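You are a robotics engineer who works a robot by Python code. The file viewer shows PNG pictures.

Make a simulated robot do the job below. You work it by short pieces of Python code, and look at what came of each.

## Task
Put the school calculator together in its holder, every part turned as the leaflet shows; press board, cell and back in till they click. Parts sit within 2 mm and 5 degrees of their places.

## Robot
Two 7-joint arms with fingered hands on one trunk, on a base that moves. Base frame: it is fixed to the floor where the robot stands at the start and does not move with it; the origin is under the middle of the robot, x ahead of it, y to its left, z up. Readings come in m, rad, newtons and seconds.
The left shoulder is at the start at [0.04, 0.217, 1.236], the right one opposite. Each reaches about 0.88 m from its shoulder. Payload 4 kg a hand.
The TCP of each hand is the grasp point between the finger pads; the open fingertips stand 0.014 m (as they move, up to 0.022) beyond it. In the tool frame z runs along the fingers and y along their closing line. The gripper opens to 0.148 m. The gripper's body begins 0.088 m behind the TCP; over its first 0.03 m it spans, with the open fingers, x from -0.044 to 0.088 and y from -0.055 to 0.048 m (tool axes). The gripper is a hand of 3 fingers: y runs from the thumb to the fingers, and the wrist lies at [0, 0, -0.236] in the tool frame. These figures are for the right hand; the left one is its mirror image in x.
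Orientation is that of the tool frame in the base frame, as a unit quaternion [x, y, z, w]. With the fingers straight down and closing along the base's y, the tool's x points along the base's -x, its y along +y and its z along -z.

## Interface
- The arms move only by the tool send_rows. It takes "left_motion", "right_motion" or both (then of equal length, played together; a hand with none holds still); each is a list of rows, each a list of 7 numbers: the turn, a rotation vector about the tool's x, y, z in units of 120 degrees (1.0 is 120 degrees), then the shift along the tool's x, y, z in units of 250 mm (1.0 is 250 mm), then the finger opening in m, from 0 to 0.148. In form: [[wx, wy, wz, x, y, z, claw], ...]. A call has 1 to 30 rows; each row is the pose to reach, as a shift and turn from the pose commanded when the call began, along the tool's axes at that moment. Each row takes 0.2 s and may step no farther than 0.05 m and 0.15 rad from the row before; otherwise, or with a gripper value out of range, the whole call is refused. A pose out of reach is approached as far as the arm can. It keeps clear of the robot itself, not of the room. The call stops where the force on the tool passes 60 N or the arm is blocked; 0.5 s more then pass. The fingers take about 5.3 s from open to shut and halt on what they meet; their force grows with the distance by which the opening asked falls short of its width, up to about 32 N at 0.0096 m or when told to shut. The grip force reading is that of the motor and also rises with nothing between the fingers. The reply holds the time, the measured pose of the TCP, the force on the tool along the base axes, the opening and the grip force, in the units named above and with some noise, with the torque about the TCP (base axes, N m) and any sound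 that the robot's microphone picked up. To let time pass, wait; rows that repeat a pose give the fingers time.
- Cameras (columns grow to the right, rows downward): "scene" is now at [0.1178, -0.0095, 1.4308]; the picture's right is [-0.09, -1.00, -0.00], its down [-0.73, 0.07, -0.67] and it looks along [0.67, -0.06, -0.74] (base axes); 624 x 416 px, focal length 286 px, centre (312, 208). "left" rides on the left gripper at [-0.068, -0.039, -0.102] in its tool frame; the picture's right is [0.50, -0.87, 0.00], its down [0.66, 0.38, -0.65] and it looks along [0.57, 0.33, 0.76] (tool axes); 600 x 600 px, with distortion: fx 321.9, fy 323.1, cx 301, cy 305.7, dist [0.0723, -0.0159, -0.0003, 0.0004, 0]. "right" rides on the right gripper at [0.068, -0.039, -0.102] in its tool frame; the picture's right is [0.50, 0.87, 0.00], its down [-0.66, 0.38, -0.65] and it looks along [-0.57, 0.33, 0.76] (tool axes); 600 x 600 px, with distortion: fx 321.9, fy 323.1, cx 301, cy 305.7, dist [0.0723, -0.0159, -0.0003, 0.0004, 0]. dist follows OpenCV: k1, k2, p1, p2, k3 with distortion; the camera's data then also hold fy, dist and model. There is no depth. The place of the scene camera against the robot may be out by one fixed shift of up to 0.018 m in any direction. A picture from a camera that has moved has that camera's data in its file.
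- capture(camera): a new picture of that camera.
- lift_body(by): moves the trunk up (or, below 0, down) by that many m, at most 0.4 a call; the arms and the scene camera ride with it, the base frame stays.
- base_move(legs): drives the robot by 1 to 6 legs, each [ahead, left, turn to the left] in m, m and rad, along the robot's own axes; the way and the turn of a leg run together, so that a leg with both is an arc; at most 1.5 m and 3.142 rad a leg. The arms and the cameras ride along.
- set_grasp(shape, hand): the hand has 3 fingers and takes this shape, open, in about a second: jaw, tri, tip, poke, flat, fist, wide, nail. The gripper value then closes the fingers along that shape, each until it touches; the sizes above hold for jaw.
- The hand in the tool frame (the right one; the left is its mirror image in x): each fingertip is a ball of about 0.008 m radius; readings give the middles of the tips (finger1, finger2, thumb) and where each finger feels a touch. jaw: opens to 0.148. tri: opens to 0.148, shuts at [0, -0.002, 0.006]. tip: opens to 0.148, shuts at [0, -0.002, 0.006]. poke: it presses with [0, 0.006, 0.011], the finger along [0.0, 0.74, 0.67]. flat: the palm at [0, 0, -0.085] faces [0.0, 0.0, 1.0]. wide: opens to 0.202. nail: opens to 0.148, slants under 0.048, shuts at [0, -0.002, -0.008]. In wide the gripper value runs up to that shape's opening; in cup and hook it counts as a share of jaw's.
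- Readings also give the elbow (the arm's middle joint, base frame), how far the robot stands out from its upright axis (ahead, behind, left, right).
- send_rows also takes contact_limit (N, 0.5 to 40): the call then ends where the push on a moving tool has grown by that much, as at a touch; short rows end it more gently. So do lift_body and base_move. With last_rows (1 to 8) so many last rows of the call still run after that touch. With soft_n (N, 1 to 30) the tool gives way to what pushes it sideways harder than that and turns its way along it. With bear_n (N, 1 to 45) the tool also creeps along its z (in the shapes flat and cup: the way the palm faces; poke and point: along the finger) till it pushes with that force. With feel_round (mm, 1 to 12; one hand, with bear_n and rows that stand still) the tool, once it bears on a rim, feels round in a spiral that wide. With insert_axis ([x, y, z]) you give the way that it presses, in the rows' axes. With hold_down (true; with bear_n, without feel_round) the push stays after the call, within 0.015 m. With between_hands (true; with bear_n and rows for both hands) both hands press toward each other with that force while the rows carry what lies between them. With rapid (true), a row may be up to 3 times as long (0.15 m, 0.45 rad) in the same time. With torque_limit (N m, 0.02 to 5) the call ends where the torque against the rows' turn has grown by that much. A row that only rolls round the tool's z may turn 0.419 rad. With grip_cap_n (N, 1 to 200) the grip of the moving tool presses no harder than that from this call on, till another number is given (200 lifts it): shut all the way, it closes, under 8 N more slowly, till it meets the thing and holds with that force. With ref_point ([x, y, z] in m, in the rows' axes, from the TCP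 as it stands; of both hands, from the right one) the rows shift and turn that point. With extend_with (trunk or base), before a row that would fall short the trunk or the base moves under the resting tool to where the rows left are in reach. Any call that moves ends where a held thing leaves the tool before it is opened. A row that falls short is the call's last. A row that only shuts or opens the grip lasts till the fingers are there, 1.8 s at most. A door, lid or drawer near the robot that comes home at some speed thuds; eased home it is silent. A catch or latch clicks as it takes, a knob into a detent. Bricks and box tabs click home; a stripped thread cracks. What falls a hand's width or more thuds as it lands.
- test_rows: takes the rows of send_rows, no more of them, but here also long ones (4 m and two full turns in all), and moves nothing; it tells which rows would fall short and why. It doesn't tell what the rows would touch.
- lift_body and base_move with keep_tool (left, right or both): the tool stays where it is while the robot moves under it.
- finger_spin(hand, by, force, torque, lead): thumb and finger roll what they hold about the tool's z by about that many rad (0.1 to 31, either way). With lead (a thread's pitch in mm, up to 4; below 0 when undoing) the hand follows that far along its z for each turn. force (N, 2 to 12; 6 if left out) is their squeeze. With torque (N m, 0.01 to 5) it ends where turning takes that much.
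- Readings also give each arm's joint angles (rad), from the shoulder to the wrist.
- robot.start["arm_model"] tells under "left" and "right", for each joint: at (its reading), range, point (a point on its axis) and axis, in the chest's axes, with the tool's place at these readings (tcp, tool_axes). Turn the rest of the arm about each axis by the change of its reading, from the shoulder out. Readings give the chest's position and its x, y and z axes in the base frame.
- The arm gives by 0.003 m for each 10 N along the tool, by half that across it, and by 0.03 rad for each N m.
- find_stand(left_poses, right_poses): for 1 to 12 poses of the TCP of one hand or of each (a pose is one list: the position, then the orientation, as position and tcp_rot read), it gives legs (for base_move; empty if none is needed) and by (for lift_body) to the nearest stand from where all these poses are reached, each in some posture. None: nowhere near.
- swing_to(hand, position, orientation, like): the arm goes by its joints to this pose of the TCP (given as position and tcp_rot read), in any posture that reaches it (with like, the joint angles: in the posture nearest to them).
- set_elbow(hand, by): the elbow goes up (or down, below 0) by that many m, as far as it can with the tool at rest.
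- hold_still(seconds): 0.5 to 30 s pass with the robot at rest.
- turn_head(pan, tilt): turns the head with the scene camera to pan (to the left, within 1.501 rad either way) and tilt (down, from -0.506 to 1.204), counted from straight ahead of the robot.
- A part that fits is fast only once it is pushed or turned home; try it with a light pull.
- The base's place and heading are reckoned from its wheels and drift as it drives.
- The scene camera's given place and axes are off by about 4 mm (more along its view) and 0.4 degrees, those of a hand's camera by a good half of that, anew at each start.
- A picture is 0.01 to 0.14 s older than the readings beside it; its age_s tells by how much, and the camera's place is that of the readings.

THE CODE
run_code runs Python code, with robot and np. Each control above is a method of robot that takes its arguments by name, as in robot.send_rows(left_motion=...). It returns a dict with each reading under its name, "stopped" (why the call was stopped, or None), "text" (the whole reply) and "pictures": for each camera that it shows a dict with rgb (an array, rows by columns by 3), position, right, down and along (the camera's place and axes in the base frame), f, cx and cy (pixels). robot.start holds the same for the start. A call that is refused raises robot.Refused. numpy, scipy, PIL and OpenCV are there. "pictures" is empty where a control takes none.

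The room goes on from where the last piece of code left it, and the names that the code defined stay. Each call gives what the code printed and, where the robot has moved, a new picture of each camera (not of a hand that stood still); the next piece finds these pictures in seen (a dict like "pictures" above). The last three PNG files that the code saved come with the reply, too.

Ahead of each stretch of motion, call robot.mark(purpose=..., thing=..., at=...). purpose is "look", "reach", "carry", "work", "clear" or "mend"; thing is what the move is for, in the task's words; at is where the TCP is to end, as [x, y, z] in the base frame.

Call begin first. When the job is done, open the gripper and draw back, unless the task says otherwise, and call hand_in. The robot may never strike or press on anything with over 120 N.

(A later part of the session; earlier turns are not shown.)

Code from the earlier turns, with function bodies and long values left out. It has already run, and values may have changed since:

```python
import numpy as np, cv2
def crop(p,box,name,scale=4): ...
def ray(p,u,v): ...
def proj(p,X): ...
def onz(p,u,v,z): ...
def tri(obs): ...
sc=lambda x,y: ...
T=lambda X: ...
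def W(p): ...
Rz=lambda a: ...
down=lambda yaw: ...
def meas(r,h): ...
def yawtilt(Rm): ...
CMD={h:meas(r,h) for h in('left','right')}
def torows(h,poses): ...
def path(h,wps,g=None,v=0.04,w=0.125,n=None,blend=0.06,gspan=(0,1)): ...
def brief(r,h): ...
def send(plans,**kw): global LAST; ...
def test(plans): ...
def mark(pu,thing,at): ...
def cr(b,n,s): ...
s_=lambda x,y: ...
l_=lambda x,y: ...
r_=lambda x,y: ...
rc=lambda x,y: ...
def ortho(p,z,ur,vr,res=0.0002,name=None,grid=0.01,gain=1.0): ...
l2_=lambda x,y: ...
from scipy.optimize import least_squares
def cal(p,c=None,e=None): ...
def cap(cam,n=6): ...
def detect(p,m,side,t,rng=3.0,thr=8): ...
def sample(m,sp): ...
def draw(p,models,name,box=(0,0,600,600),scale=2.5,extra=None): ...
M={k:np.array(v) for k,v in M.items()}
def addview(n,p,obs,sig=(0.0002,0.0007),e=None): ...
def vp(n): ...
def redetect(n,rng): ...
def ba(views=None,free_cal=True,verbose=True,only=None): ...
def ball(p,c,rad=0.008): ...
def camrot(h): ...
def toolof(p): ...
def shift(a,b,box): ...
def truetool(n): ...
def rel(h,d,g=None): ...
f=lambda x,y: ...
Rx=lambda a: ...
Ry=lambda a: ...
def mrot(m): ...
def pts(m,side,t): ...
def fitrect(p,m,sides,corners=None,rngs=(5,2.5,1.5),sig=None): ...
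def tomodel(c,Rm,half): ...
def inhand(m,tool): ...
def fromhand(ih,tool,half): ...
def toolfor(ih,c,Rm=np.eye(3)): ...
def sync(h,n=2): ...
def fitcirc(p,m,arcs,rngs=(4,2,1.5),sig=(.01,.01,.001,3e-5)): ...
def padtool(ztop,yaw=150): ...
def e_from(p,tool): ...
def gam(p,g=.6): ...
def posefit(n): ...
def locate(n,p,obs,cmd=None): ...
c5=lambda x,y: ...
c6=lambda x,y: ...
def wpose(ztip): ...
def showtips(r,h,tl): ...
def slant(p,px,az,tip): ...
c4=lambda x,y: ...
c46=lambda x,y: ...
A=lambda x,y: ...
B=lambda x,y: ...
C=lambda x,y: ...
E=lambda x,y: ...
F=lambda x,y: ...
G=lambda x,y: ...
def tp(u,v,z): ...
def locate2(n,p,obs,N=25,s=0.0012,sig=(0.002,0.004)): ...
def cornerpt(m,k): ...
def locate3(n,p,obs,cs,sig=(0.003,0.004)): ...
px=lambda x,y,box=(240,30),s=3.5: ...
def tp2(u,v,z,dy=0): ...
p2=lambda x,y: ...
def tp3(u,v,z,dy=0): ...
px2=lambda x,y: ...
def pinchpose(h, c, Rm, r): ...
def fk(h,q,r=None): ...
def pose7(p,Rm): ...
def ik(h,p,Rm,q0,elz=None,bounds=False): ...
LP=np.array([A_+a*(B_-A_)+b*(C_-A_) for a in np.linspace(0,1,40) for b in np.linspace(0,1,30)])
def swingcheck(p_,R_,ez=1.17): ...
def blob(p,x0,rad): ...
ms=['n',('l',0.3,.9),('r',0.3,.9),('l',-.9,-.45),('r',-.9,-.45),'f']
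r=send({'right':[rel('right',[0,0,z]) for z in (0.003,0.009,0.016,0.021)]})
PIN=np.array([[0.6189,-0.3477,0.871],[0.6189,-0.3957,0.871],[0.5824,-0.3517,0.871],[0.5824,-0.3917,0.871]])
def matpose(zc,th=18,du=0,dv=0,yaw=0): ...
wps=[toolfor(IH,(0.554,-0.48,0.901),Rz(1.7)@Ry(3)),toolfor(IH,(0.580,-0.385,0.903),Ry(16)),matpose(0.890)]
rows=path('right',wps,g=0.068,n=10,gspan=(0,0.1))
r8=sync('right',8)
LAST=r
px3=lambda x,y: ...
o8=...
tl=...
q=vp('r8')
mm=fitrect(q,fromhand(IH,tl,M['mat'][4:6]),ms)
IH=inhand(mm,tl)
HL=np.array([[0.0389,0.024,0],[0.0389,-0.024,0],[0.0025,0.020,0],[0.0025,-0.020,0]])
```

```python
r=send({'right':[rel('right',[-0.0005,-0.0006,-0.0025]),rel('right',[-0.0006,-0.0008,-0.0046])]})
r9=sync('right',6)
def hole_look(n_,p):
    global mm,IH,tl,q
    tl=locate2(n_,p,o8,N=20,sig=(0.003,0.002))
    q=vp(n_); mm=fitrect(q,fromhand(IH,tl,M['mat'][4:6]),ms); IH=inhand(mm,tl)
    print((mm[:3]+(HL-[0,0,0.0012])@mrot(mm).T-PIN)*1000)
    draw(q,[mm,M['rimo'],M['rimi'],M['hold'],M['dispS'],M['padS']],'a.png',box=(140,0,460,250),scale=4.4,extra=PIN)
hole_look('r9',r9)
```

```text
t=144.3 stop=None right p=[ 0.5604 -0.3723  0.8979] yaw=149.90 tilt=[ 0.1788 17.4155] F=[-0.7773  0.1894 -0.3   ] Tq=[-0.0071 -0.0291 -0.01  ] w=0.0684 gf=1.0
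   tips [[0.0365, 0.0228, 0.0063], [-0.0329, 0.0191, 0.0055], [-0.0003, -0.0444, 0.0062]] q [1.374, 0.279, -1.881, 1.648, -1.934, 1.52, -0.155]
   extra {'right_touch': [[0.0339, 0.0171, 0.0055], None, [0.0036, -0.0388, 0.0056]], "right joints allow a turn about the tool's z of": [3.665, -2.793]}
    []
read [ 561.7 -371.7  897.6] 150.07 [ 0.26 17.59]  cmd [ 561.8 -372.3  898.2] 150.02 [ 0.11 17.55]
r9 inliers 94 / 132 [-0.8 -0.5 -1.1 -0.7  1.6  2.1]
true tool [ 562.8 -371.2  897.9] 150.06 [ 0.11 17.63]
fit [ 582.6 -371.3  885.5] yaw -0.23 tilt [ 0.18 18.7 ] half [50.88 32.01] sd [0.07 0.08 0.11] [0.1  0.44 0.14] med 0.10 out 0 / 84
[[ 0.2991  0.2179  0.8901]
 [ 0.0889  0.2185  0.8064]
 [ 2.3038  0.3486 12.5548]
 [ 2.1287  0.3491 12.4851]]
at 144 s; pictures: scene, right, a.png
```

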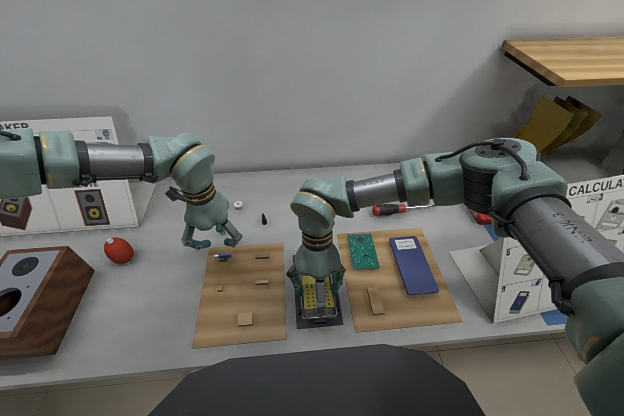

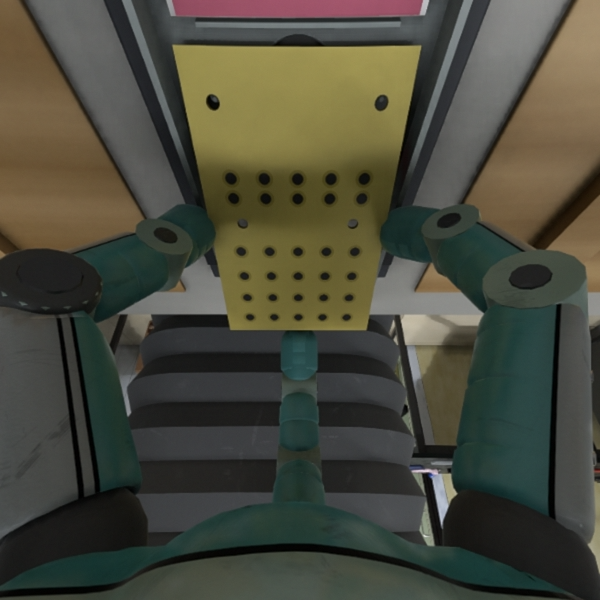

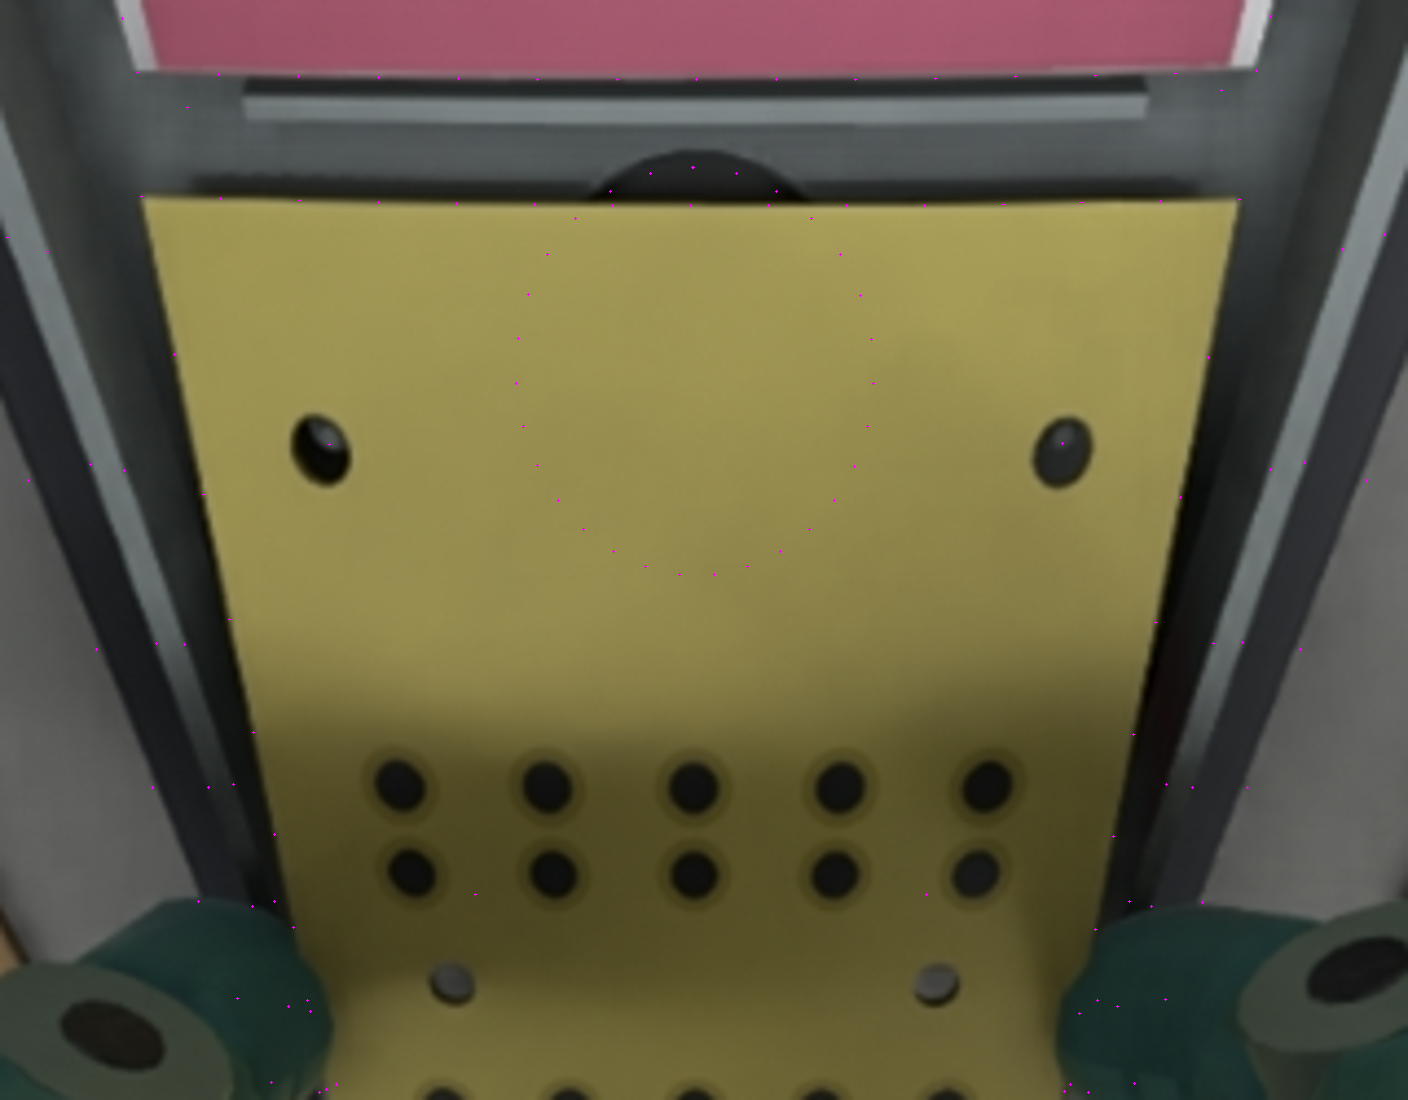

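```python
r=send({'right':[rel('right',[0.0002,0,-0.0014]),rel('right',[0.0002,0,-0.0026])]})
r10=sync('right',6); hole_look('r10',r10); showtips(LAST,'right',tl)
```

```text
t=145.0 stop=None right p=[ 0.5622 -0.3726  0.8957] yaw=150.03 tilt=[ 0.1587 17.401 ] F=[-0.3625 -0.2205  0.7   ] Tq=[ 0.0002 -0.0412 -0.01  ] w=0.0684 gf=1.4
   tips [[0.0365, 0.0228, 0.0063], [-0.0329, 0.0191, 0.0055], [-0.0003, -0.0444, 0.0062]] q [1.368, 0.278, -1.883, 1.641, -1.934, 1.517, -0.157]
   extra {'right_touch': [[0.0346, 0.0176, 0.0074], None, [0.0031, -0.0394, 0.0057]], "right joints allow a turn about the tool's z of": [3.665, -2.793]}
    []
read [ 561.9 -371.3  895.3] 150.07 [ 0.23 17.46]  cmd [ 562.  -372.3  895.6] 150.02 [ 0.11 17.55]
r10 inliers 96 / 132 [-0.8 -0.7 -1.  -1.6  1.3  2.3]
true tool [ 563.  -370.7  895.4] 150.04 [ 0.08 17.55]
fit [ 582.7 -370.8  883.1] yaw -0.30 tilt [-0.17 17.39] half [50.88 32.01] sd [0.07 0.08 0.11] [0.1  0.43 0.14] med 0.11 out 1 / 83
[[ 0.7176  0.6393 -0.7753]
 [ 0.5019  0.6403 -0.5619]
 [ 2.4644  0.8439 10.1229]
 [ 2.2847  0.8447 10.3007]]
[ 580.3551 -408.7015  883.2423] [ 0.5757  5.4558 -1.3276]
[ 525.0361 -370.8556  901.6324] None
[ 581.9963 -332.1031  882.9431] [ 0.5776 -6.0304  0.3327]
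at 145 s; pictures: scene, a.png
```

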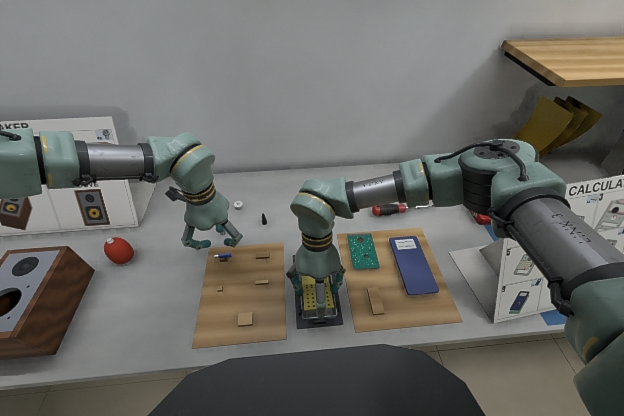

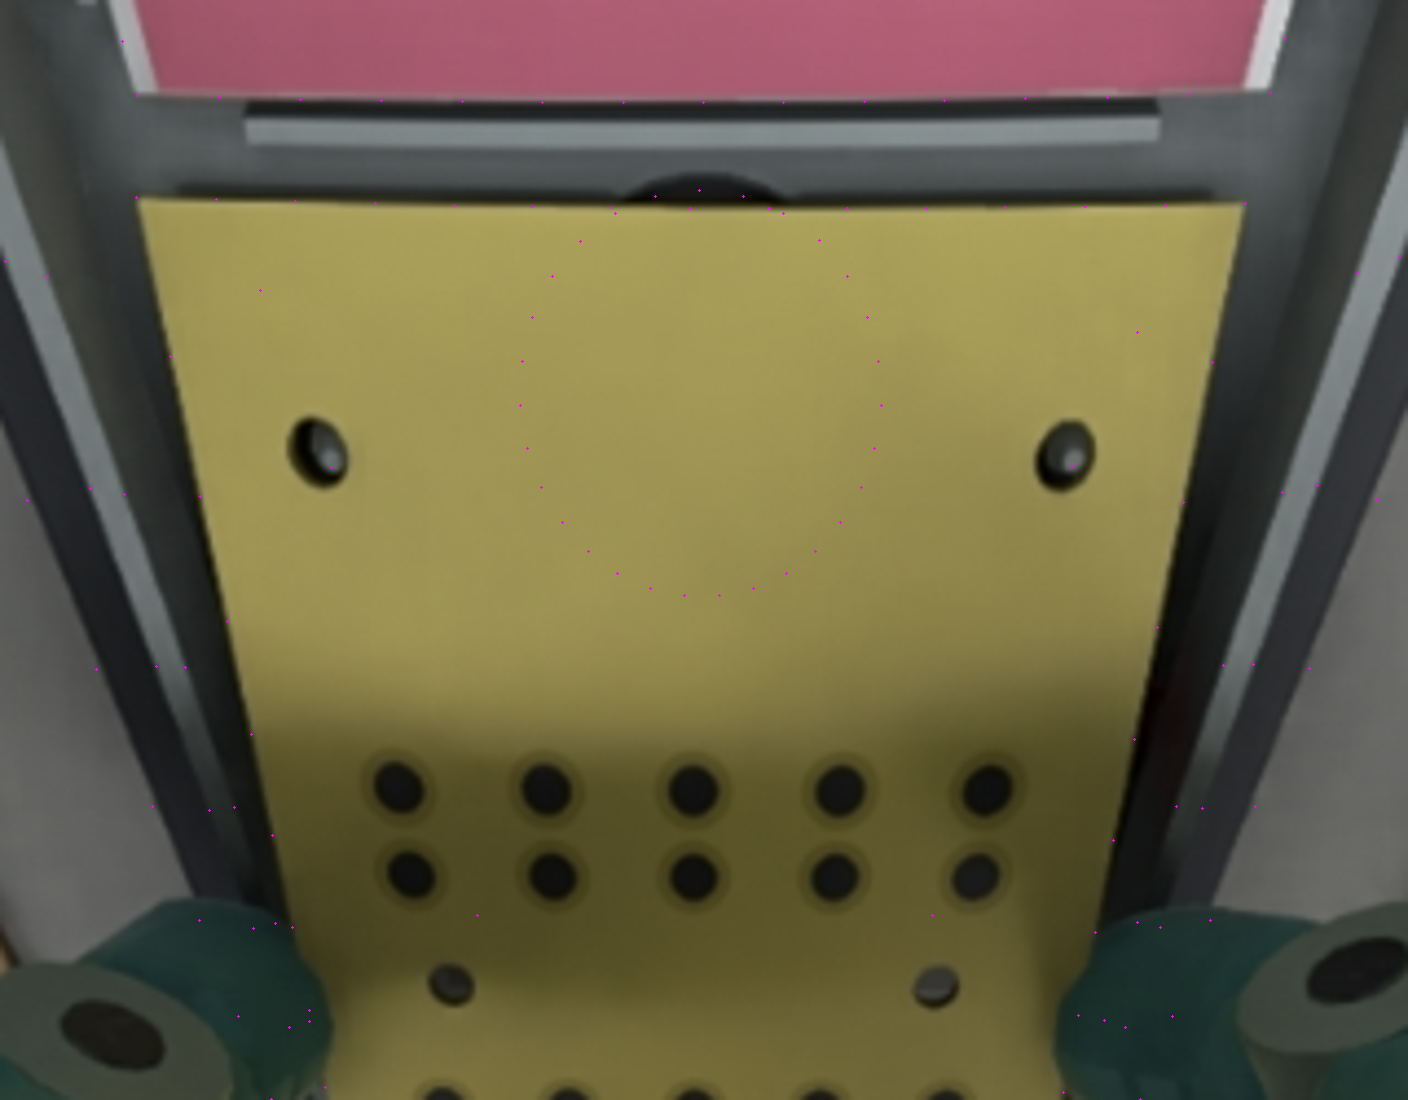

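```python
r=send({'right':[rel('right',[-0.0001,-0.0006,0],0.068),rel('right',[-0.0002,-0.0006,0],0.072),rel('right',[-0.0002,-0.0006,0],0.076),rel('right',[-0.0002,-0.0006,0.0005],0.081)]})
r11=sync('right',6)
tl=locate2('r11',r11,o8,N=20,sig=(0.003,0.002)); q=vp('r11')
draw(q,[np.array([0.580,-0.3717,0.8665,0,0.0509,0.032]),M['rimo'],M['dispS']],'a.png',box=(120,0,480,340),scale=3.8,extra=PIN)
```

```text
t=146.7 stop=None right p=[ 0.5619 -0.3715  0.8959] yaw=149.90 tilt=[ 0.1788 17.4155] F=[-0.0049  0.8246 -0.7   ] Tq=[ 0.0318 -0.0386 -0.01  ] w=0.0819 gf=0.1
   tips [[0.0427, 0.0253, 0.0057], [-0.0415, 0.0243, 0.0053], [0.0001, -0.0487, 0.0065]] q [1.37, 0.279, -1.883, 1.642, -1.934, 1.517, -0.157]
   extra {"right joints allow a turn about the tool's z of": [3.665, -2.793]}
    []
read [ 562.3 -373.   894.8] 149.96 [ 0.18 17.41]  cmd [ 561.8 -372.9  896.1] 150.02 [ 0.11 17.55]
r11 inliers 100 / 132 [-1.6  0.2 -1.2 -1.4  1.4  1.2]
true tool [ 563.1 -371.6  895.7] 149.97 [ 0.07 17.48]
at 147 s; pictures: scene, right, a.png
```

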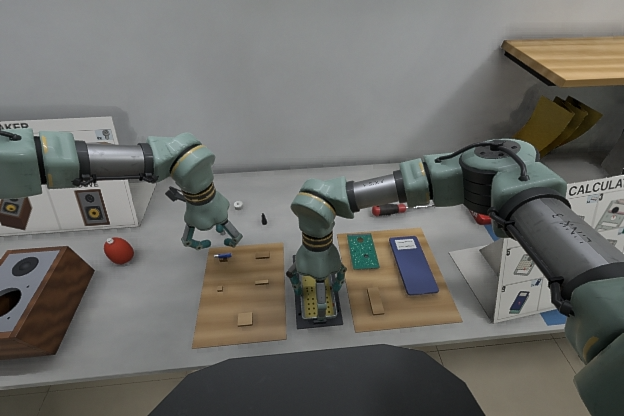

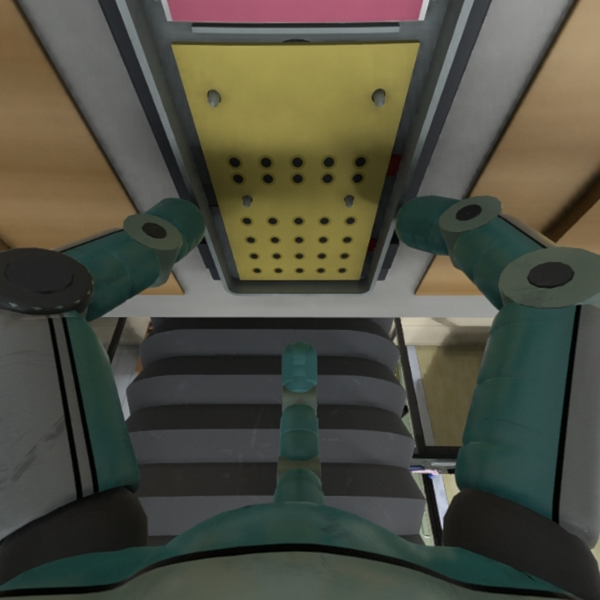

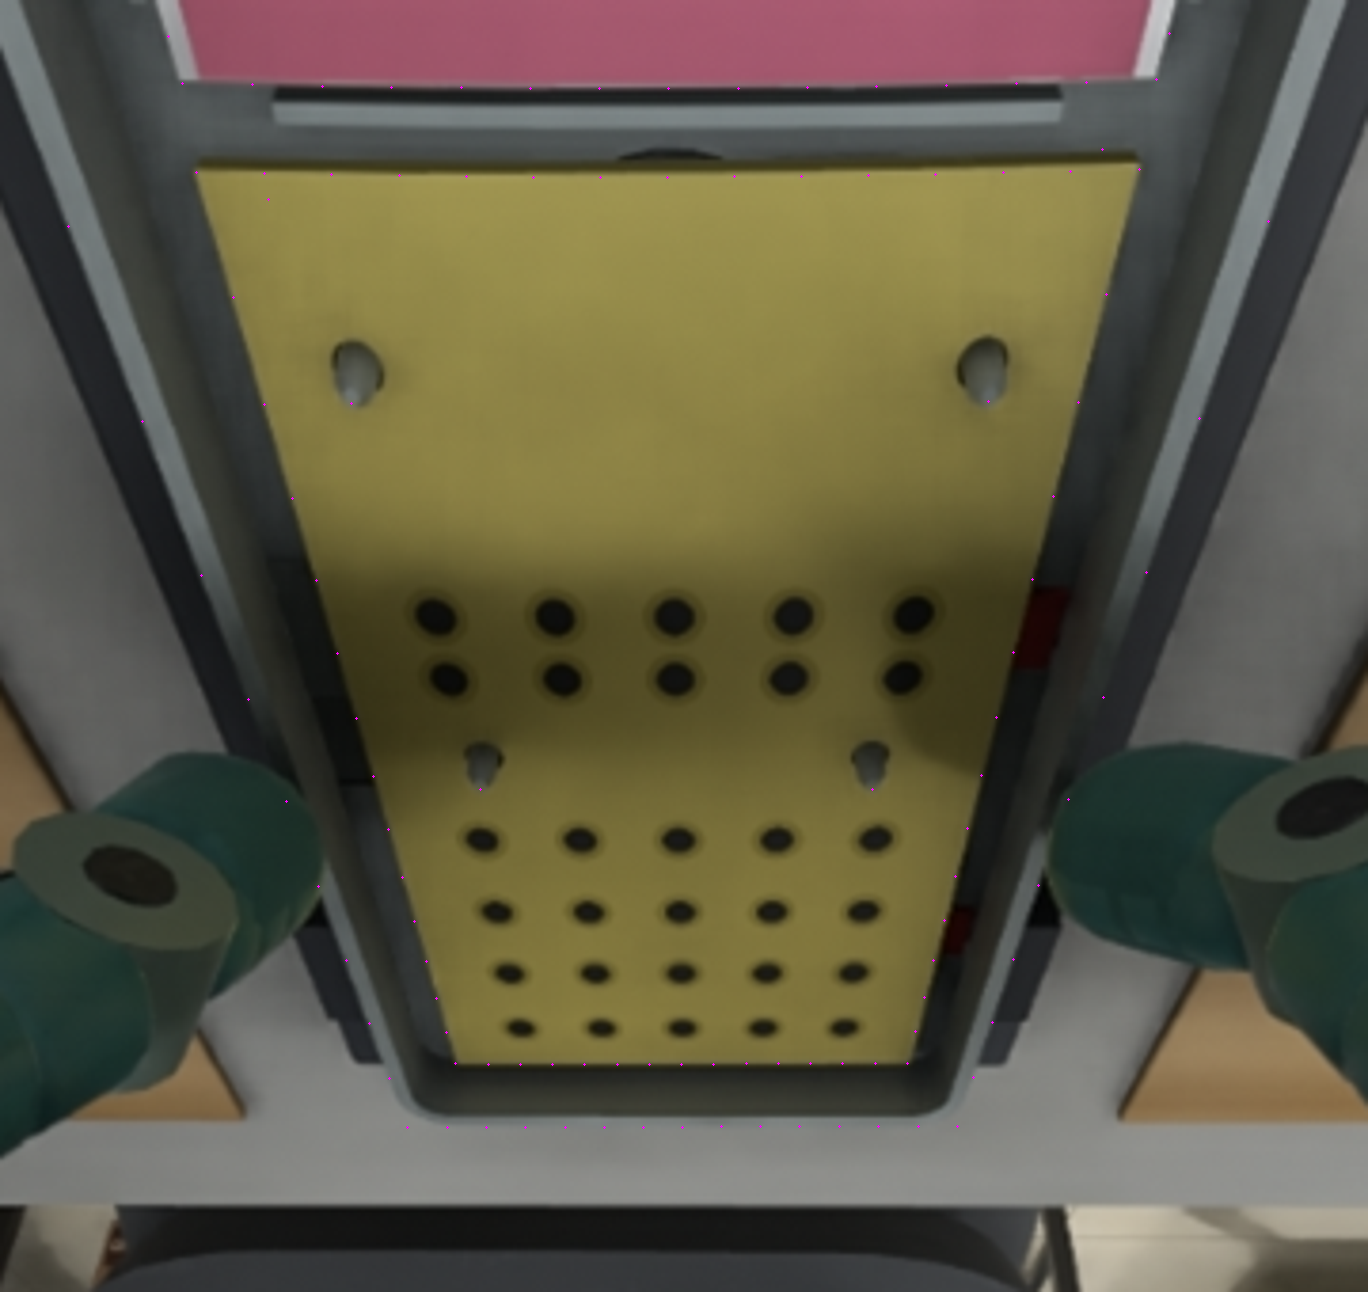

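```python
mm=fitrect(q,np.array([0.580,-0.3717,0.8665,0,0.0509,0.032]),['n','l','r','f']); M['matS']=mm[:6].copy()
M['board']=np.array([0.6942,-0.506,0.8611,np.radians(-1.7),0.0537,0.0335])
Rb=Rz(-1.7)@down(150); pb=pinchpose('right',(0.6937,-0.506,0.862),Rb,0.046)
def clear(q_):
    P,_=fk('right',q_); seg=np.array([P[4]+(P[5]-P[4])*s for s in np.linspace(-0.4,1,15)])
    return np.round(P[3],3),round(float(np.linalg.norm(LP-P[3],axis=1).min()),3),round(float(np.linalg.norm(seg[:,None]-LP[None],axis=2).min()),3)
qq=np.array(LAST['right_joint angles']); print(clear(qq), clear(np.array([1.349, 0.661, -2.04, 2.142, -2.484, 1.401, 0.14])))
print(clear(ik('right',pb,Rb,qq)[0]))
pk=pinchpose('right',(0.643,-0.624,0.864),down(150),0.053)
for ez in (1.22,1.28,1.34,1.38): print(ez,clear(ik('right',pb,Rb,qq,ez)[0]),clear(ik('right',pk,down(150),qq,ez)[0]),np.round(ik('right',pk,down(150),qq,ez)[0],2))
s3=cap('scene',3); P,_=fk('right',qq)
draw(s3,[],'a.png',box=(280,100,624,340),scale=4,extra=np.r_[LP[::7],P,[P[4]+(P[5]-P[4])*s for s in np.linspace(-0.4,1,15)],ball(s3,P[3],0.05),ball(s3,P[5],0.05)])
```

```text
fit [ 580.3 -371.8  866.8] yaw 0.23 tilt [-0.13  0.03] half [50.9 32. ] sd [0.11 0.07 0.17] [0.11 0.33 0.14] med 0.04 out 0 / 56
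(array([ 0.563, -0.625,  1.224]), 0.149, 0.138) (array([ 0.507, -0.755,  1.225]), 0.146, 0.109)
(array([ 0.534, -0.712,  1.232]), 0.131, 0.09)
1.22 (array([ 0.529, -0.716,  1.22 ]), 0.126, 0.084) (array([ 0.45 , -0.817,  1.22 ]), 0.199, 0.064) [ 1.25  0.89 -1.77  1.78 -2.28  1.4  -0.47]
1.28 (array([ 0.553, -0.687,  1.28 ]), 0.163, 0.126) (array([ 0.484, -0.797,  1.28 ]), 0.203, 0.066) [ 1.55  0.8  -2.23  1.78 -2.05  1.07 -0.28]
1.34 (array([ 0.572, -0.618,  1.34 ]), 0.235, 0.187) (array([ 0.523, -0.744,  1.34 ]), 0.225, 0.081) [ 1.77  0.59 -2.67  1.78 -1.77  0.66 -0.11]
1.38 (array([ 0.575, -0.526,  1.365]), 0.309, 0.225) (array([ 0.559, -0.65 ,  1.378]), 0.26, 0.103) [ 1.86  0.28 -3.07  1.78 -1.17  0.18 -0.22]
at 147 s; pictures: a.png
```

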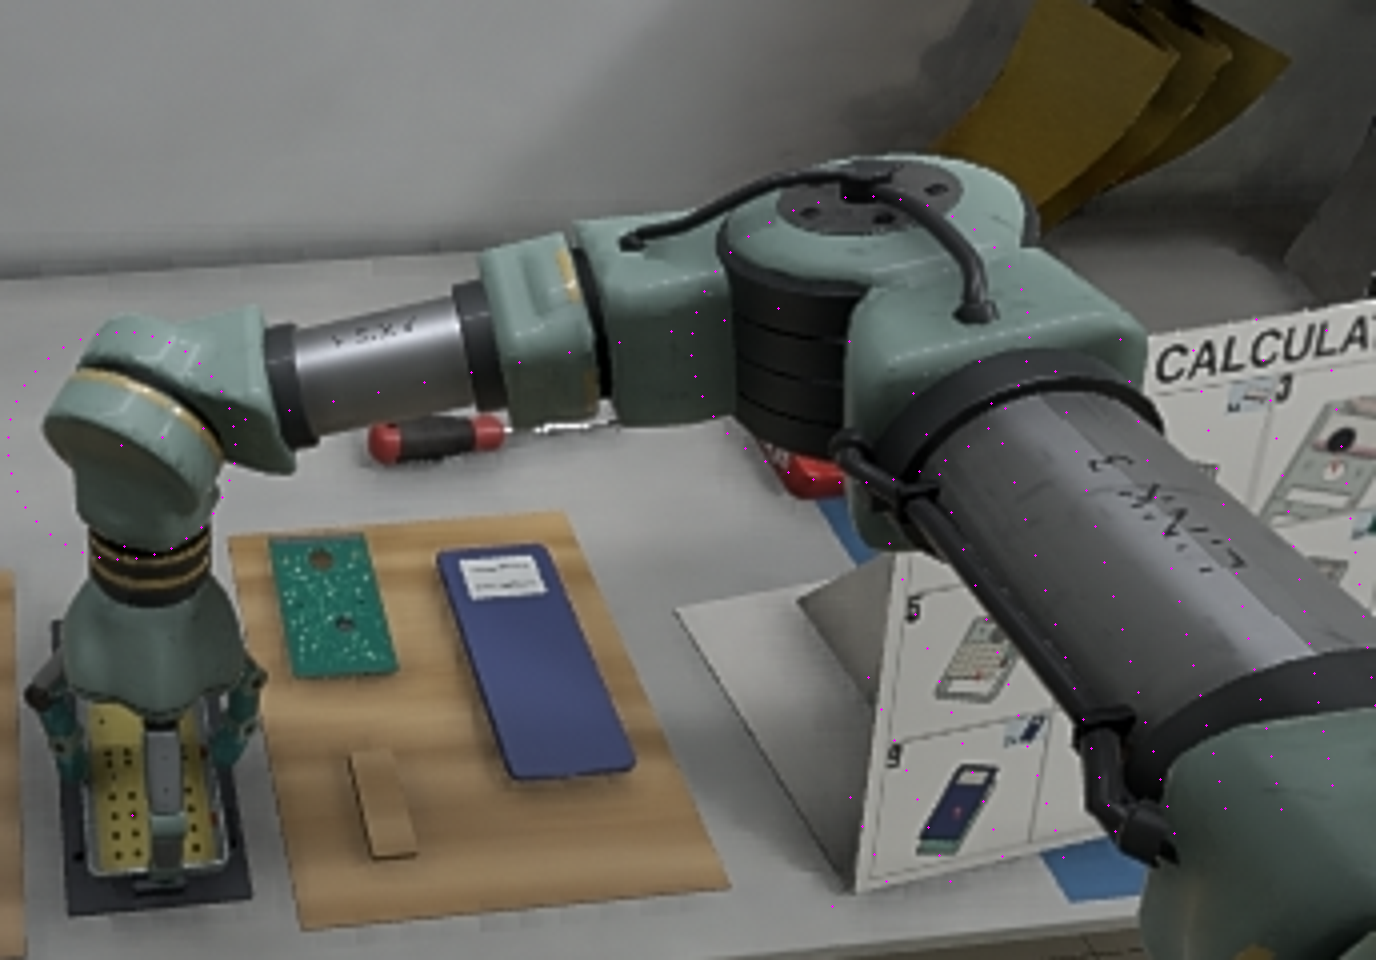

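```python
up=CMD['right'][0]+np.array([0.008,-0.012,0.025])
mark('clear','rubber mat',up)
r=send({'right':path('right',[(up,Ry(14)@down(150))],g=0.092,n=3)})
mark('reach','board',pb)
r=robot.set_elbow(hand='right',by=0.07); LAST=r; brief(r,'right')
qq=np.array(LAST['right_joint angles']); print(clear(qq),clear(ik('right',pb,Rb,qq)[0]))
rows=path('right',[(pb+[-0.01,0.012,0.045],Ry(1)@Rb),(pb+[0,0,0.022],Rb)],g=0.094,n=8)
r=send({'right':rows}); print(clear(np.array(LAST['right_joint angles'])))
r12=sync('right',10)
draw(cal(r12),[M['Rmat'],M['rimo'],M['hold'],M['matS'],M['board']],'a.png',box=(0,0,600,450),scale=2.4)
```

```text
t=147.8 stop=None right p=[ 0.5703 -0.3842  0.9215] yaw=150.10 tilt=[-0.0858 14.0098] F=[-0.2155 -0.4621  0.6   ] Tq=[0.0242 0.0147 0.02  ] w=0.0909 gf=0.1
   tips [[0.046, 0.027, 0.0059], [-0.0453, 0.0268, 0.0062], [-0.0002, -0.0548, 0.0056]] q [1.431, 0.321, -1.88, 1.735, -1.967, 1.527, -0.106]
   extra {"right joints allow a turn about the tool's z of": [3.665, -2.967]}
    []
t=149.1 stop=None right p=[ 0.5704 -0.3843  0.9216] yaw=149.96 tilt=[-0.1766 14.0642] F=[-0.2703  0.5805  0.5   ] Tq=[ 0.0073 -0.0121 -0.04  ] w=0.0909 gf=0.1
   tips [[0.046, 0.027, 0.0059], [-0.0453, 0.0268, 0.0062], [-0.0002, -0.0548, 0.0056]] q [1.637, 0.218, -2.192, 1.73, -1.641, 1.173, -0.03]
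   extra {}
    []
(array([ 0.577, -0.606,  1.313]), 0.218, 0.212) (array([ 0.557, -0.68 ,  1.289]), 0.172, 0.134)
t=151.9 stop=None right p=[ 0.6725 -0.5045  0.8908] yaw=148.13 tilt=[-0.3611  0.0274] F=[-0.5829  0.142   0.5   ] Tq=[-0.0192 -0.0365 -0.03  ] w=0.092 gf=0.1
   tips [[0.0474, 0.0261, 0.0058], [-0.0475, 0.0285, 0.0059], [-0.0002, -0.0548, 0.0056]] q [1.592, 0.464, -2.224, 1.628, -1.89, 1.087, -0.145]
   extra {"right joints allow a turn about the tool's z of": [3.84, -2.793]}
    []
(array([ 0.55 , -0.695,  1.297]), 0.177, 0.137)
read [ 671.7 -504.9  890.9] 148.2 [-0.26  0.07]  cmd [ 670.7 -505.3  890. ] 148.3 [0. 0.]
at 152 s; pictures: scene, right, a.png
```

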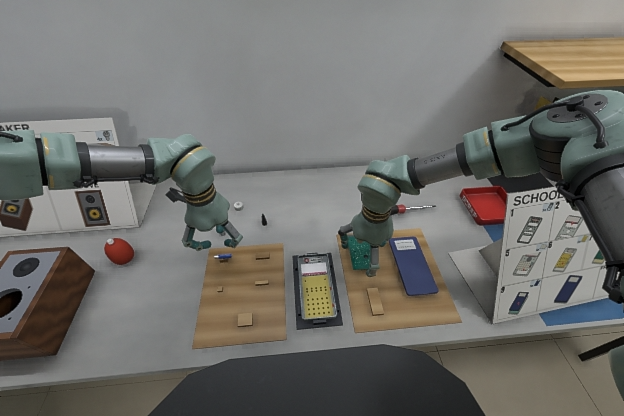

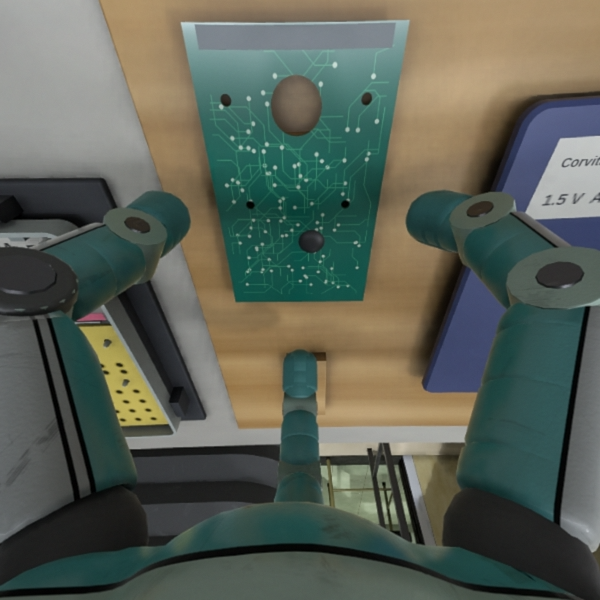

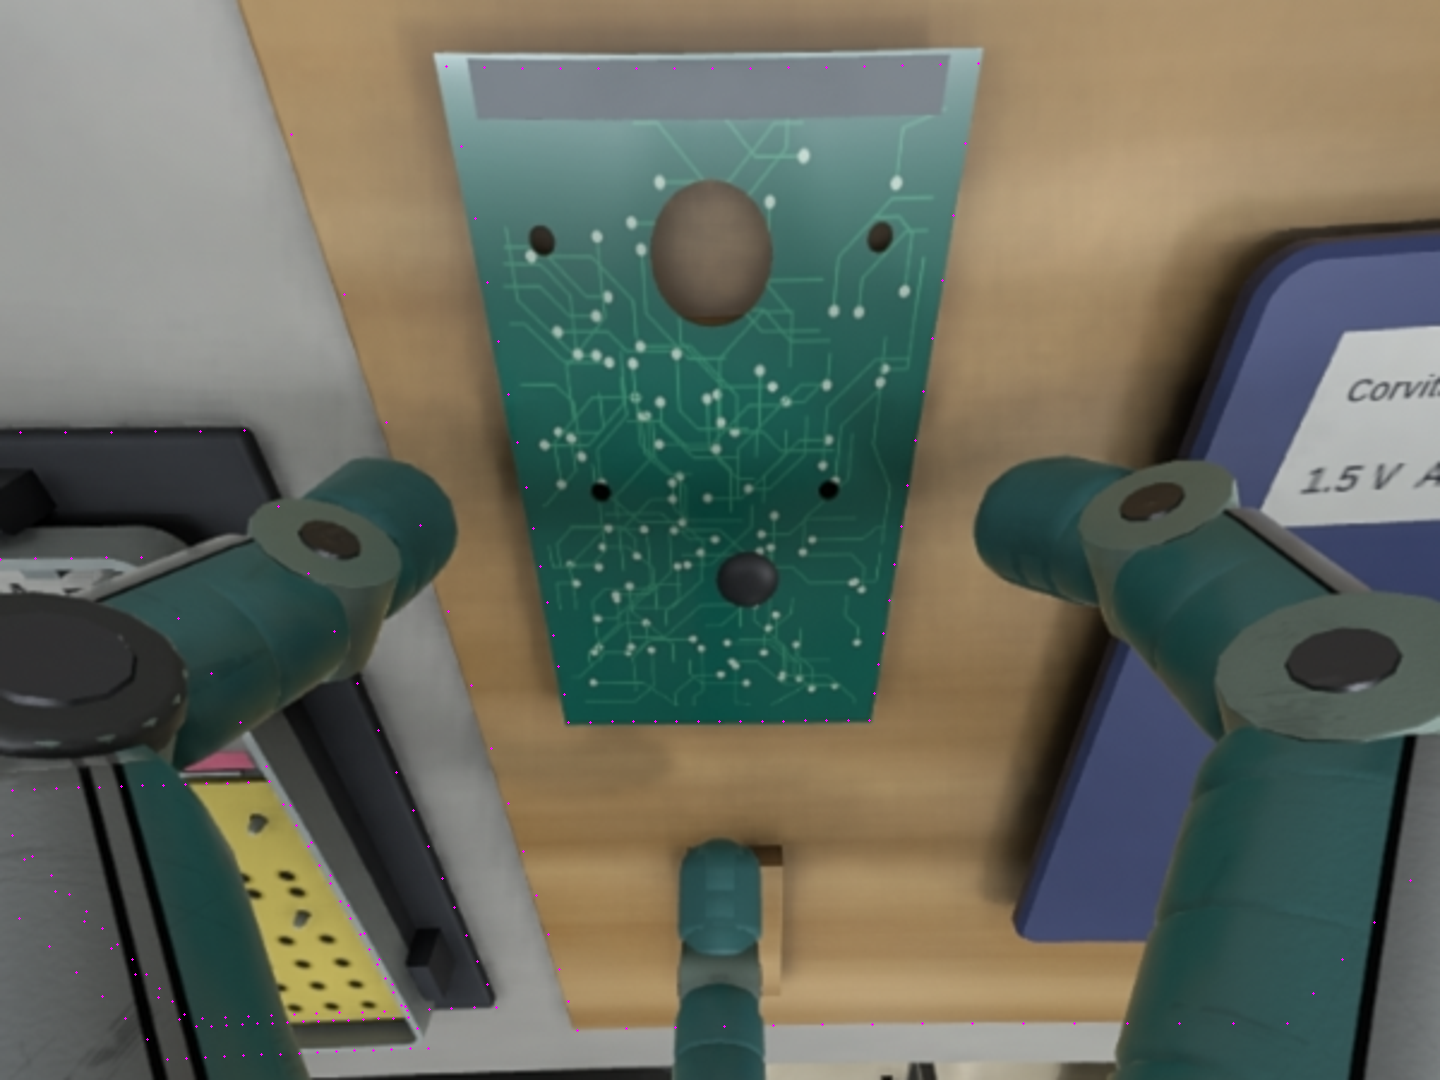

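```python
o12={'Rmat':[('l',0.6,0.98),('l',-0.9,0.0),('n',0.75,0.95),('n',-0.2,0.3)],'hold':[('f',-0.9,-0.5),('r',-0.6,0.1)],'matS':[('n',-0.8,0.0)]}
tl=locate('r12',r12,o12); q=vp('r12')
hs=np.array([blob(r12,np.array(x)/2.4,rad) for x,rad in [((542,240),8),((880,237),8),((601,491),6),((828,490),6)]])
bh=np.array([[0.0365,0.024,0],[0.0365,-0.024,0],[0,0.02,0],[0,-0.02,0]])
s=least_squares(lambda x:(proj(q,x[:3]+bh@Rz(x[3]).T)-hs).ravel(),[0.694,-0.506,0.861,-1.7],x_scale=[1e-3,1e-3,1e-3,1]); print(s.x,s.fun.round(2)); bx=s.x
pz=lambda x,y:px(x,y,(0,0),2.4)
m0=M['board'].copy(); m0[2]=bx[2]
mb=fitrect(q,m0,['n','l','r','f'],corners=dict(fl=pz(434,53),fr=pz(984,48),nl=pz(566,724),nr=pz(872,721)),sig=[.02,.02,1e-5,.3,.01,.01,1e-4,1e-4],rngs=(2,1.5))
HB=(bx[:3]+bh@Rz(bx[3]).T-mb[:3])@mrot(mb); print(HB*1000)
ortho(q,bx[2],(0.72,0.755),(-0.545,-0.468),0.00006,'a.png',grid=0.005)
```

```text
r12 inliers 75 / 98 [ 1.1  0.4  0.9 -0.2  0.8  1. ]
true tool [ 670.8 -506.   890.5] 148.18 [-0.33  0.08]
[ 0.6928 -0.5068  0.8615 -1.6219] [ 0.05 -0.01 -0.08 -0.03 -0.03 -0.03  0.08  0.08]
fit [ 693.9 -506.9  861.5] yaw -1.58 tilt [-0. -0.] half [54.45 33.98] sd [0.07 0.06 0.01] [0.09 0.01 0.01] med 0.08 out 0 / 56
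[[ 35.4057  23.9826  -0.    ]
 [ 35.367  -24.0174  -0.    ]
 [ -1.0975  20.012    0.    ]
 [ -1.1298 -19.988   -0.    ]]
at 152 s; pictures: a.png
```

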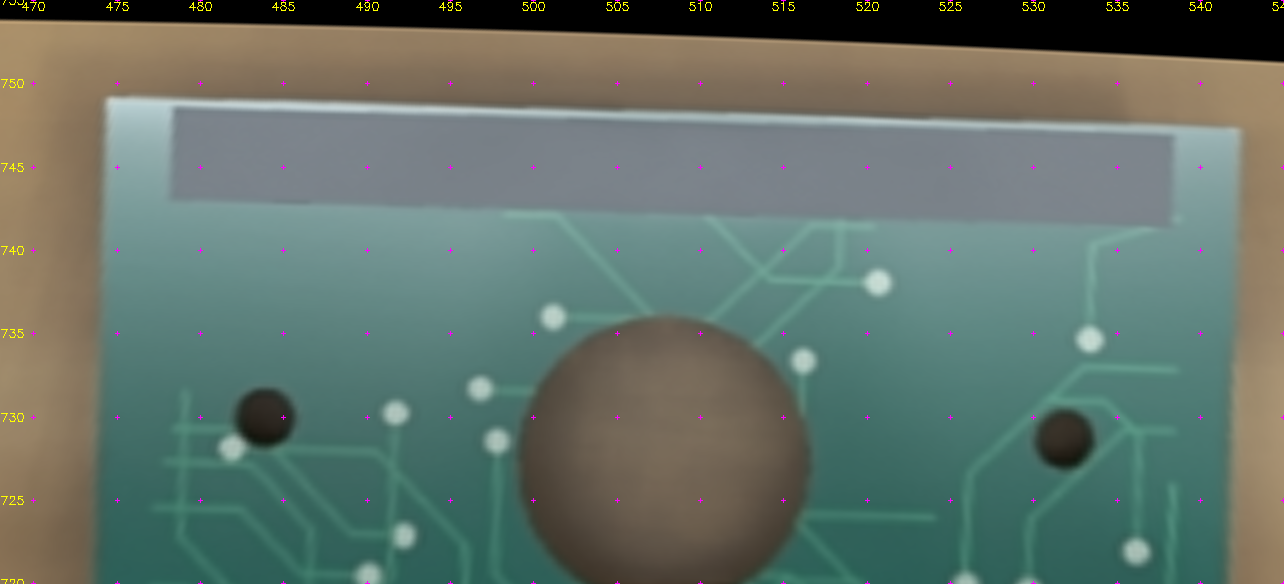

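```python
M['board']=mb[:6].copy()
CMD['right']=tl
Rb=Rz(-1.6)@down(150); pb=pinchpose('right',(0.6931,-0.5069,0.8620),Rb,0.0465)
mark('reach','board',pb)
r=send({'right':path('right',[(pb,Rb)],g=0.086,n=4)})
r13=sync('right',8)
bs=['n',('l',0.3,.9),('r',0.3,.9),('l',-.9,-.45),('r',-.9,-.45),'f']
tl=locate('r13',r13,{'board':bs,'Rmat':[('l',0.7,0.98),('n',0.75,0.95),('n',-0.2,0.3)]}); showtips(LAST,'right',tl)
```

```text
t=154.1 stop=None right p=[ 0.6699 -0.5045  0.8681] yaw=148.25 tilt=[0.2556 0.0172] F=[0.3078 1.263  3.    ] Tq=[-0.1621 -0.0737  0.03  ] w=0.0865 gf=0.0
   tips [[0.044, 0.0246, 0.0053], [-0.0447, 0.0252, 0.0061], [-0.0005, -0.0509, 0.0054]] q [1.541, 0.457, -2.224, 1.593, -1.909, 1.054, -0.138]
   extra {'right_touch': [[0.0453, 0.0266, 0.0153], None, None], "right joints allow a turn about the tool's z of": [3.84, -2.793]}
    []
read [ 671.  -503.8  868.6] 148.34 [ 0.24 -0.07]  cmd [ 669.9 -506.3  868. ] 148.4 [ 0. -0.]
r13 inliers 123 / 126 [ 1.6  0.7  1.2 -1.8 -0.3  1.4]
true tool [ 669.5 -505.4  868.3] 148.27 [0.2  0.03]
[ 693.9534 -549.3987  862.822 ] [  0.0481  -2.35   -10.0082]
[ 618.1953 -503.2571  862.2258] None
[ 695.8121 -461.7802  863.025 ] None
at 154 s; pictures: scene, right
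```

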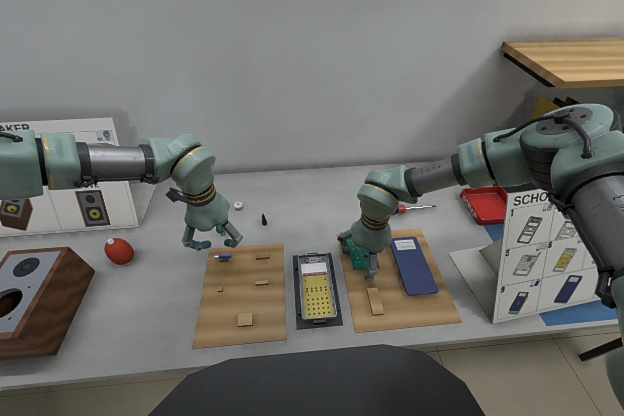

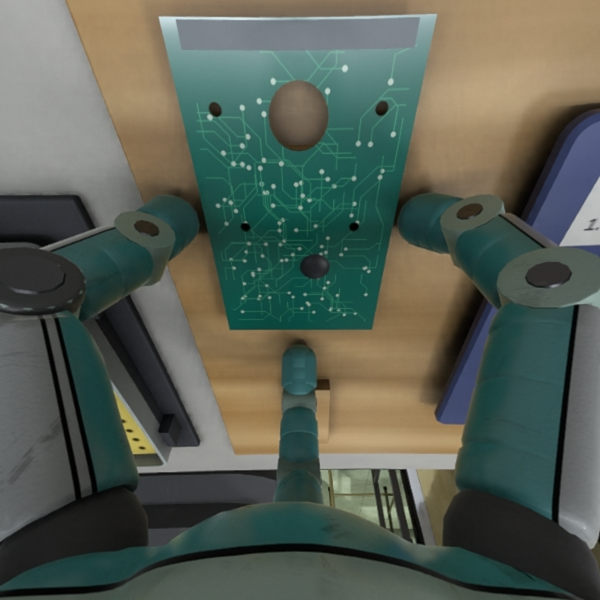

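```python
d=[0,-0.0004,0.0001]
r=send({'right':[rel('right',d,0.080),rel('right',d,0.073),rel('right',d,0.073)]},grip_cap_n=5)
r14=cap('right',4); q=cal(r14); tl=toolof(r14)
mb=fitrect(q,M['board'],bs,rngs=(8,4,2,1.5)); IH=inhand(mb,tl); print(IH[0]); showtips(LAST,'right',tl)
```

```text
t=155.6 stop=None right p=[ 0.67   -0.5047  0.8677] yaw=148.12 tilt=[0.2558 0.0169] F=[-0.3388 -0.1233  3.7   ] Tq=[-0.0701 -0.0344 -0.02  ] w=0.073 gf=1.0
   tips [[0.0406, 0.024, 0.0057], [-0.0346, 0.0197, 0.0056], [-0.0008, -0.0467, 0.0055]] q [1.541, 0.457, -2.224, 1.595, -1.911, 1.052, -0.136]
   extra {'left_mean force': [-0.19, 0.19, 0.23], 'right_mean force': [0.68, 0.16, 2.95], 'right_touch': [[0.0379, 0.0191, 0.0089], [-0.035, 0.0212, 0.0149], [0.003, -0.0414, 0.0065]], "right joints allow a turn about the tool's z of": [3.84, -2.793]}
    []
fit [ 692.3 -506.8  862.4] yaw -2.23 tilt [-0.25 -0.06] half [54.46 33.98] sd [0.04 0.08 0.11] [0.05 0.41 0.13] med 0.07 out 0 / 84
[ 0.0204 -0.0108  0.0063]
[ 691.0965 -547.041   862.9299] [ 0.282   5.5967 -3.1839]
[ 629.4288 -503.7911  863.2046] [-1.1372 -1.0375 -9.3022]
[ 693.1256 -465.1376  863.3675] [ 0.4392 -6.5037 -1.0193]
at 156 s; pictures: scene, right
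```

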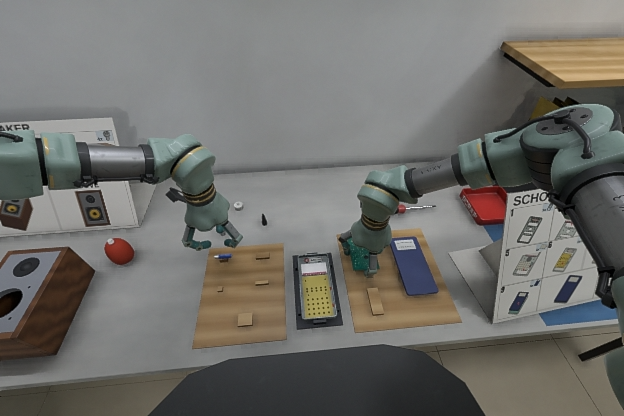

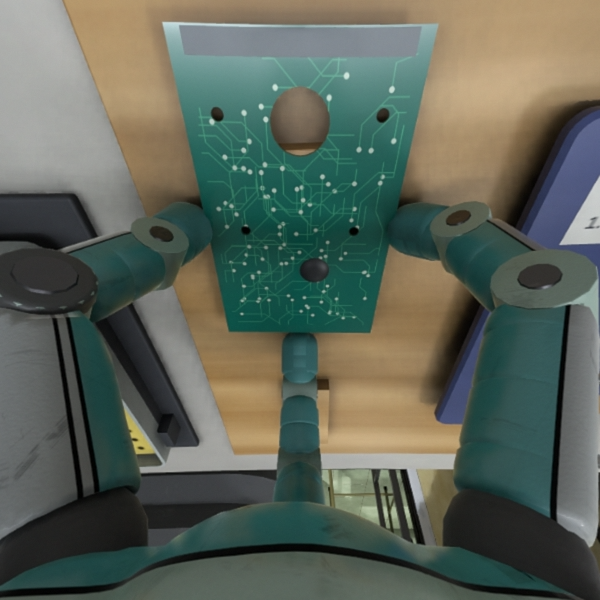

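```python
mark('carry','board',(0.563,-0.3717,0.895))
r=send({'right':[rel('right',[0,0,z]) for z in (0.003,0.009,0.016,0.021)]})
r15=cap('right',4); q=cal(r15); tl=toolof(r15)
mb=fitrect(q,fromhand(IH,tl,M['board'][4:6]),bs); IH=inhand(mb,tl); print(IH[0]); showtips(LAST,'right',tl)
```

```text
t=156.7 stop=stopped in row 4 (right hand): the held thing left the tool; the commanded pose is now the measured one right p=[ 0.6689 -0.5051  0.8852] yaw=148.12 tilt=[0.3002 0.1226] F=[ 0.6115 -0.8695 -0.6   ] Tq=[ 0.0265  0.0244 -0.02  ] w=0.0716 gf=0.0
   tips [[0.0381, 0.0212, 0.0061], [-0.0379, 0.0214, 0.0061], [0.0003, -0.0442, 0.0059]] q [1.578, 0.473, -2.218, 1.627, -1.897, 1.077, -0.145]
   extra {"right joints allow a turn about the tool's z of": [3.84, -2.793], 'stopped in row 4 (right hand)': 'the held thing left the tool; the commanded pose is now the measured one'}
    []
fit [ 692.6 -507.9  883.3] yaw 0.17 tilt [-5.42  0.11] half [54.45 33.98] sd [0.05 1.81 0.68] [0.16 7.68 0.46] med 0.05 out 0 / 34
[ 0.0215 -0.0105  0.0029]
[ 690.125  -543.5925  879.8834] None
[ 625.3677 -503.8125  880.1671] None
[ 692.3482 -468.0892  880.4735] None
at 157 s; pictures: scene, right
```

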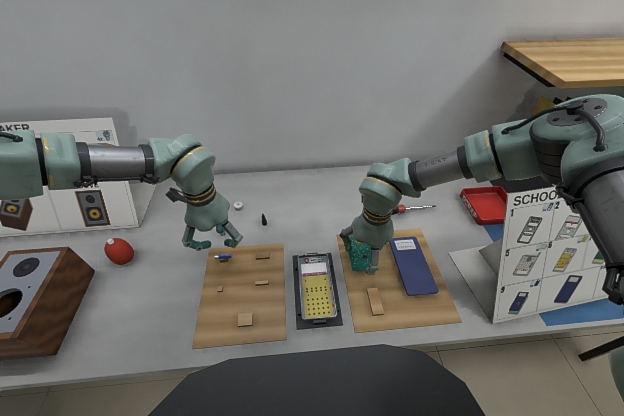

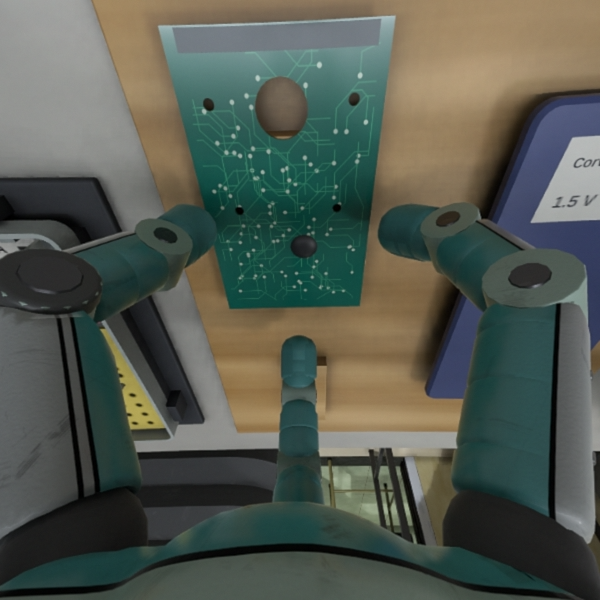

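```python
r15=sync('right',8)
tl=locate('r15',r15,o12); q=vp('r15')
mb=fitrect(q,M['board'],['n',('l',0.1,.9),'r','f'],corners=dict(fl=(158,25.5),fr=(395.5,15.5),nl=(230,308),nr=(359.5,305.5)),rngs=(2,1.5))
draw(q,[M['Rmat'],M['hold'],mb],'a.png',box=(0,0,600,450),scale=2.4)
```

```text
read [ 668.9 -505.6  886.2] 148.29 [0.3  0.07]  cmd [ 668.9 -505.1  885.2] 148.4 [ 0. -0.]
r15 inliers 73 / 98 [ 1.  -0.7  0.3 -0.3  0.1  2.3]
true tool [ 669.1 -506.6  885.6] 148.19 [0.21 0.09]
fit [ 692.5 -503.1  861.5] yaw -0.03 tilt [-0.09 -0.07] half [54.45 33.98] sd [0.05 0.09 0.17] [0.09 0.5  0.2 ] med 0.07 out 0 / 56
at 157 s; pictures: a.png
```

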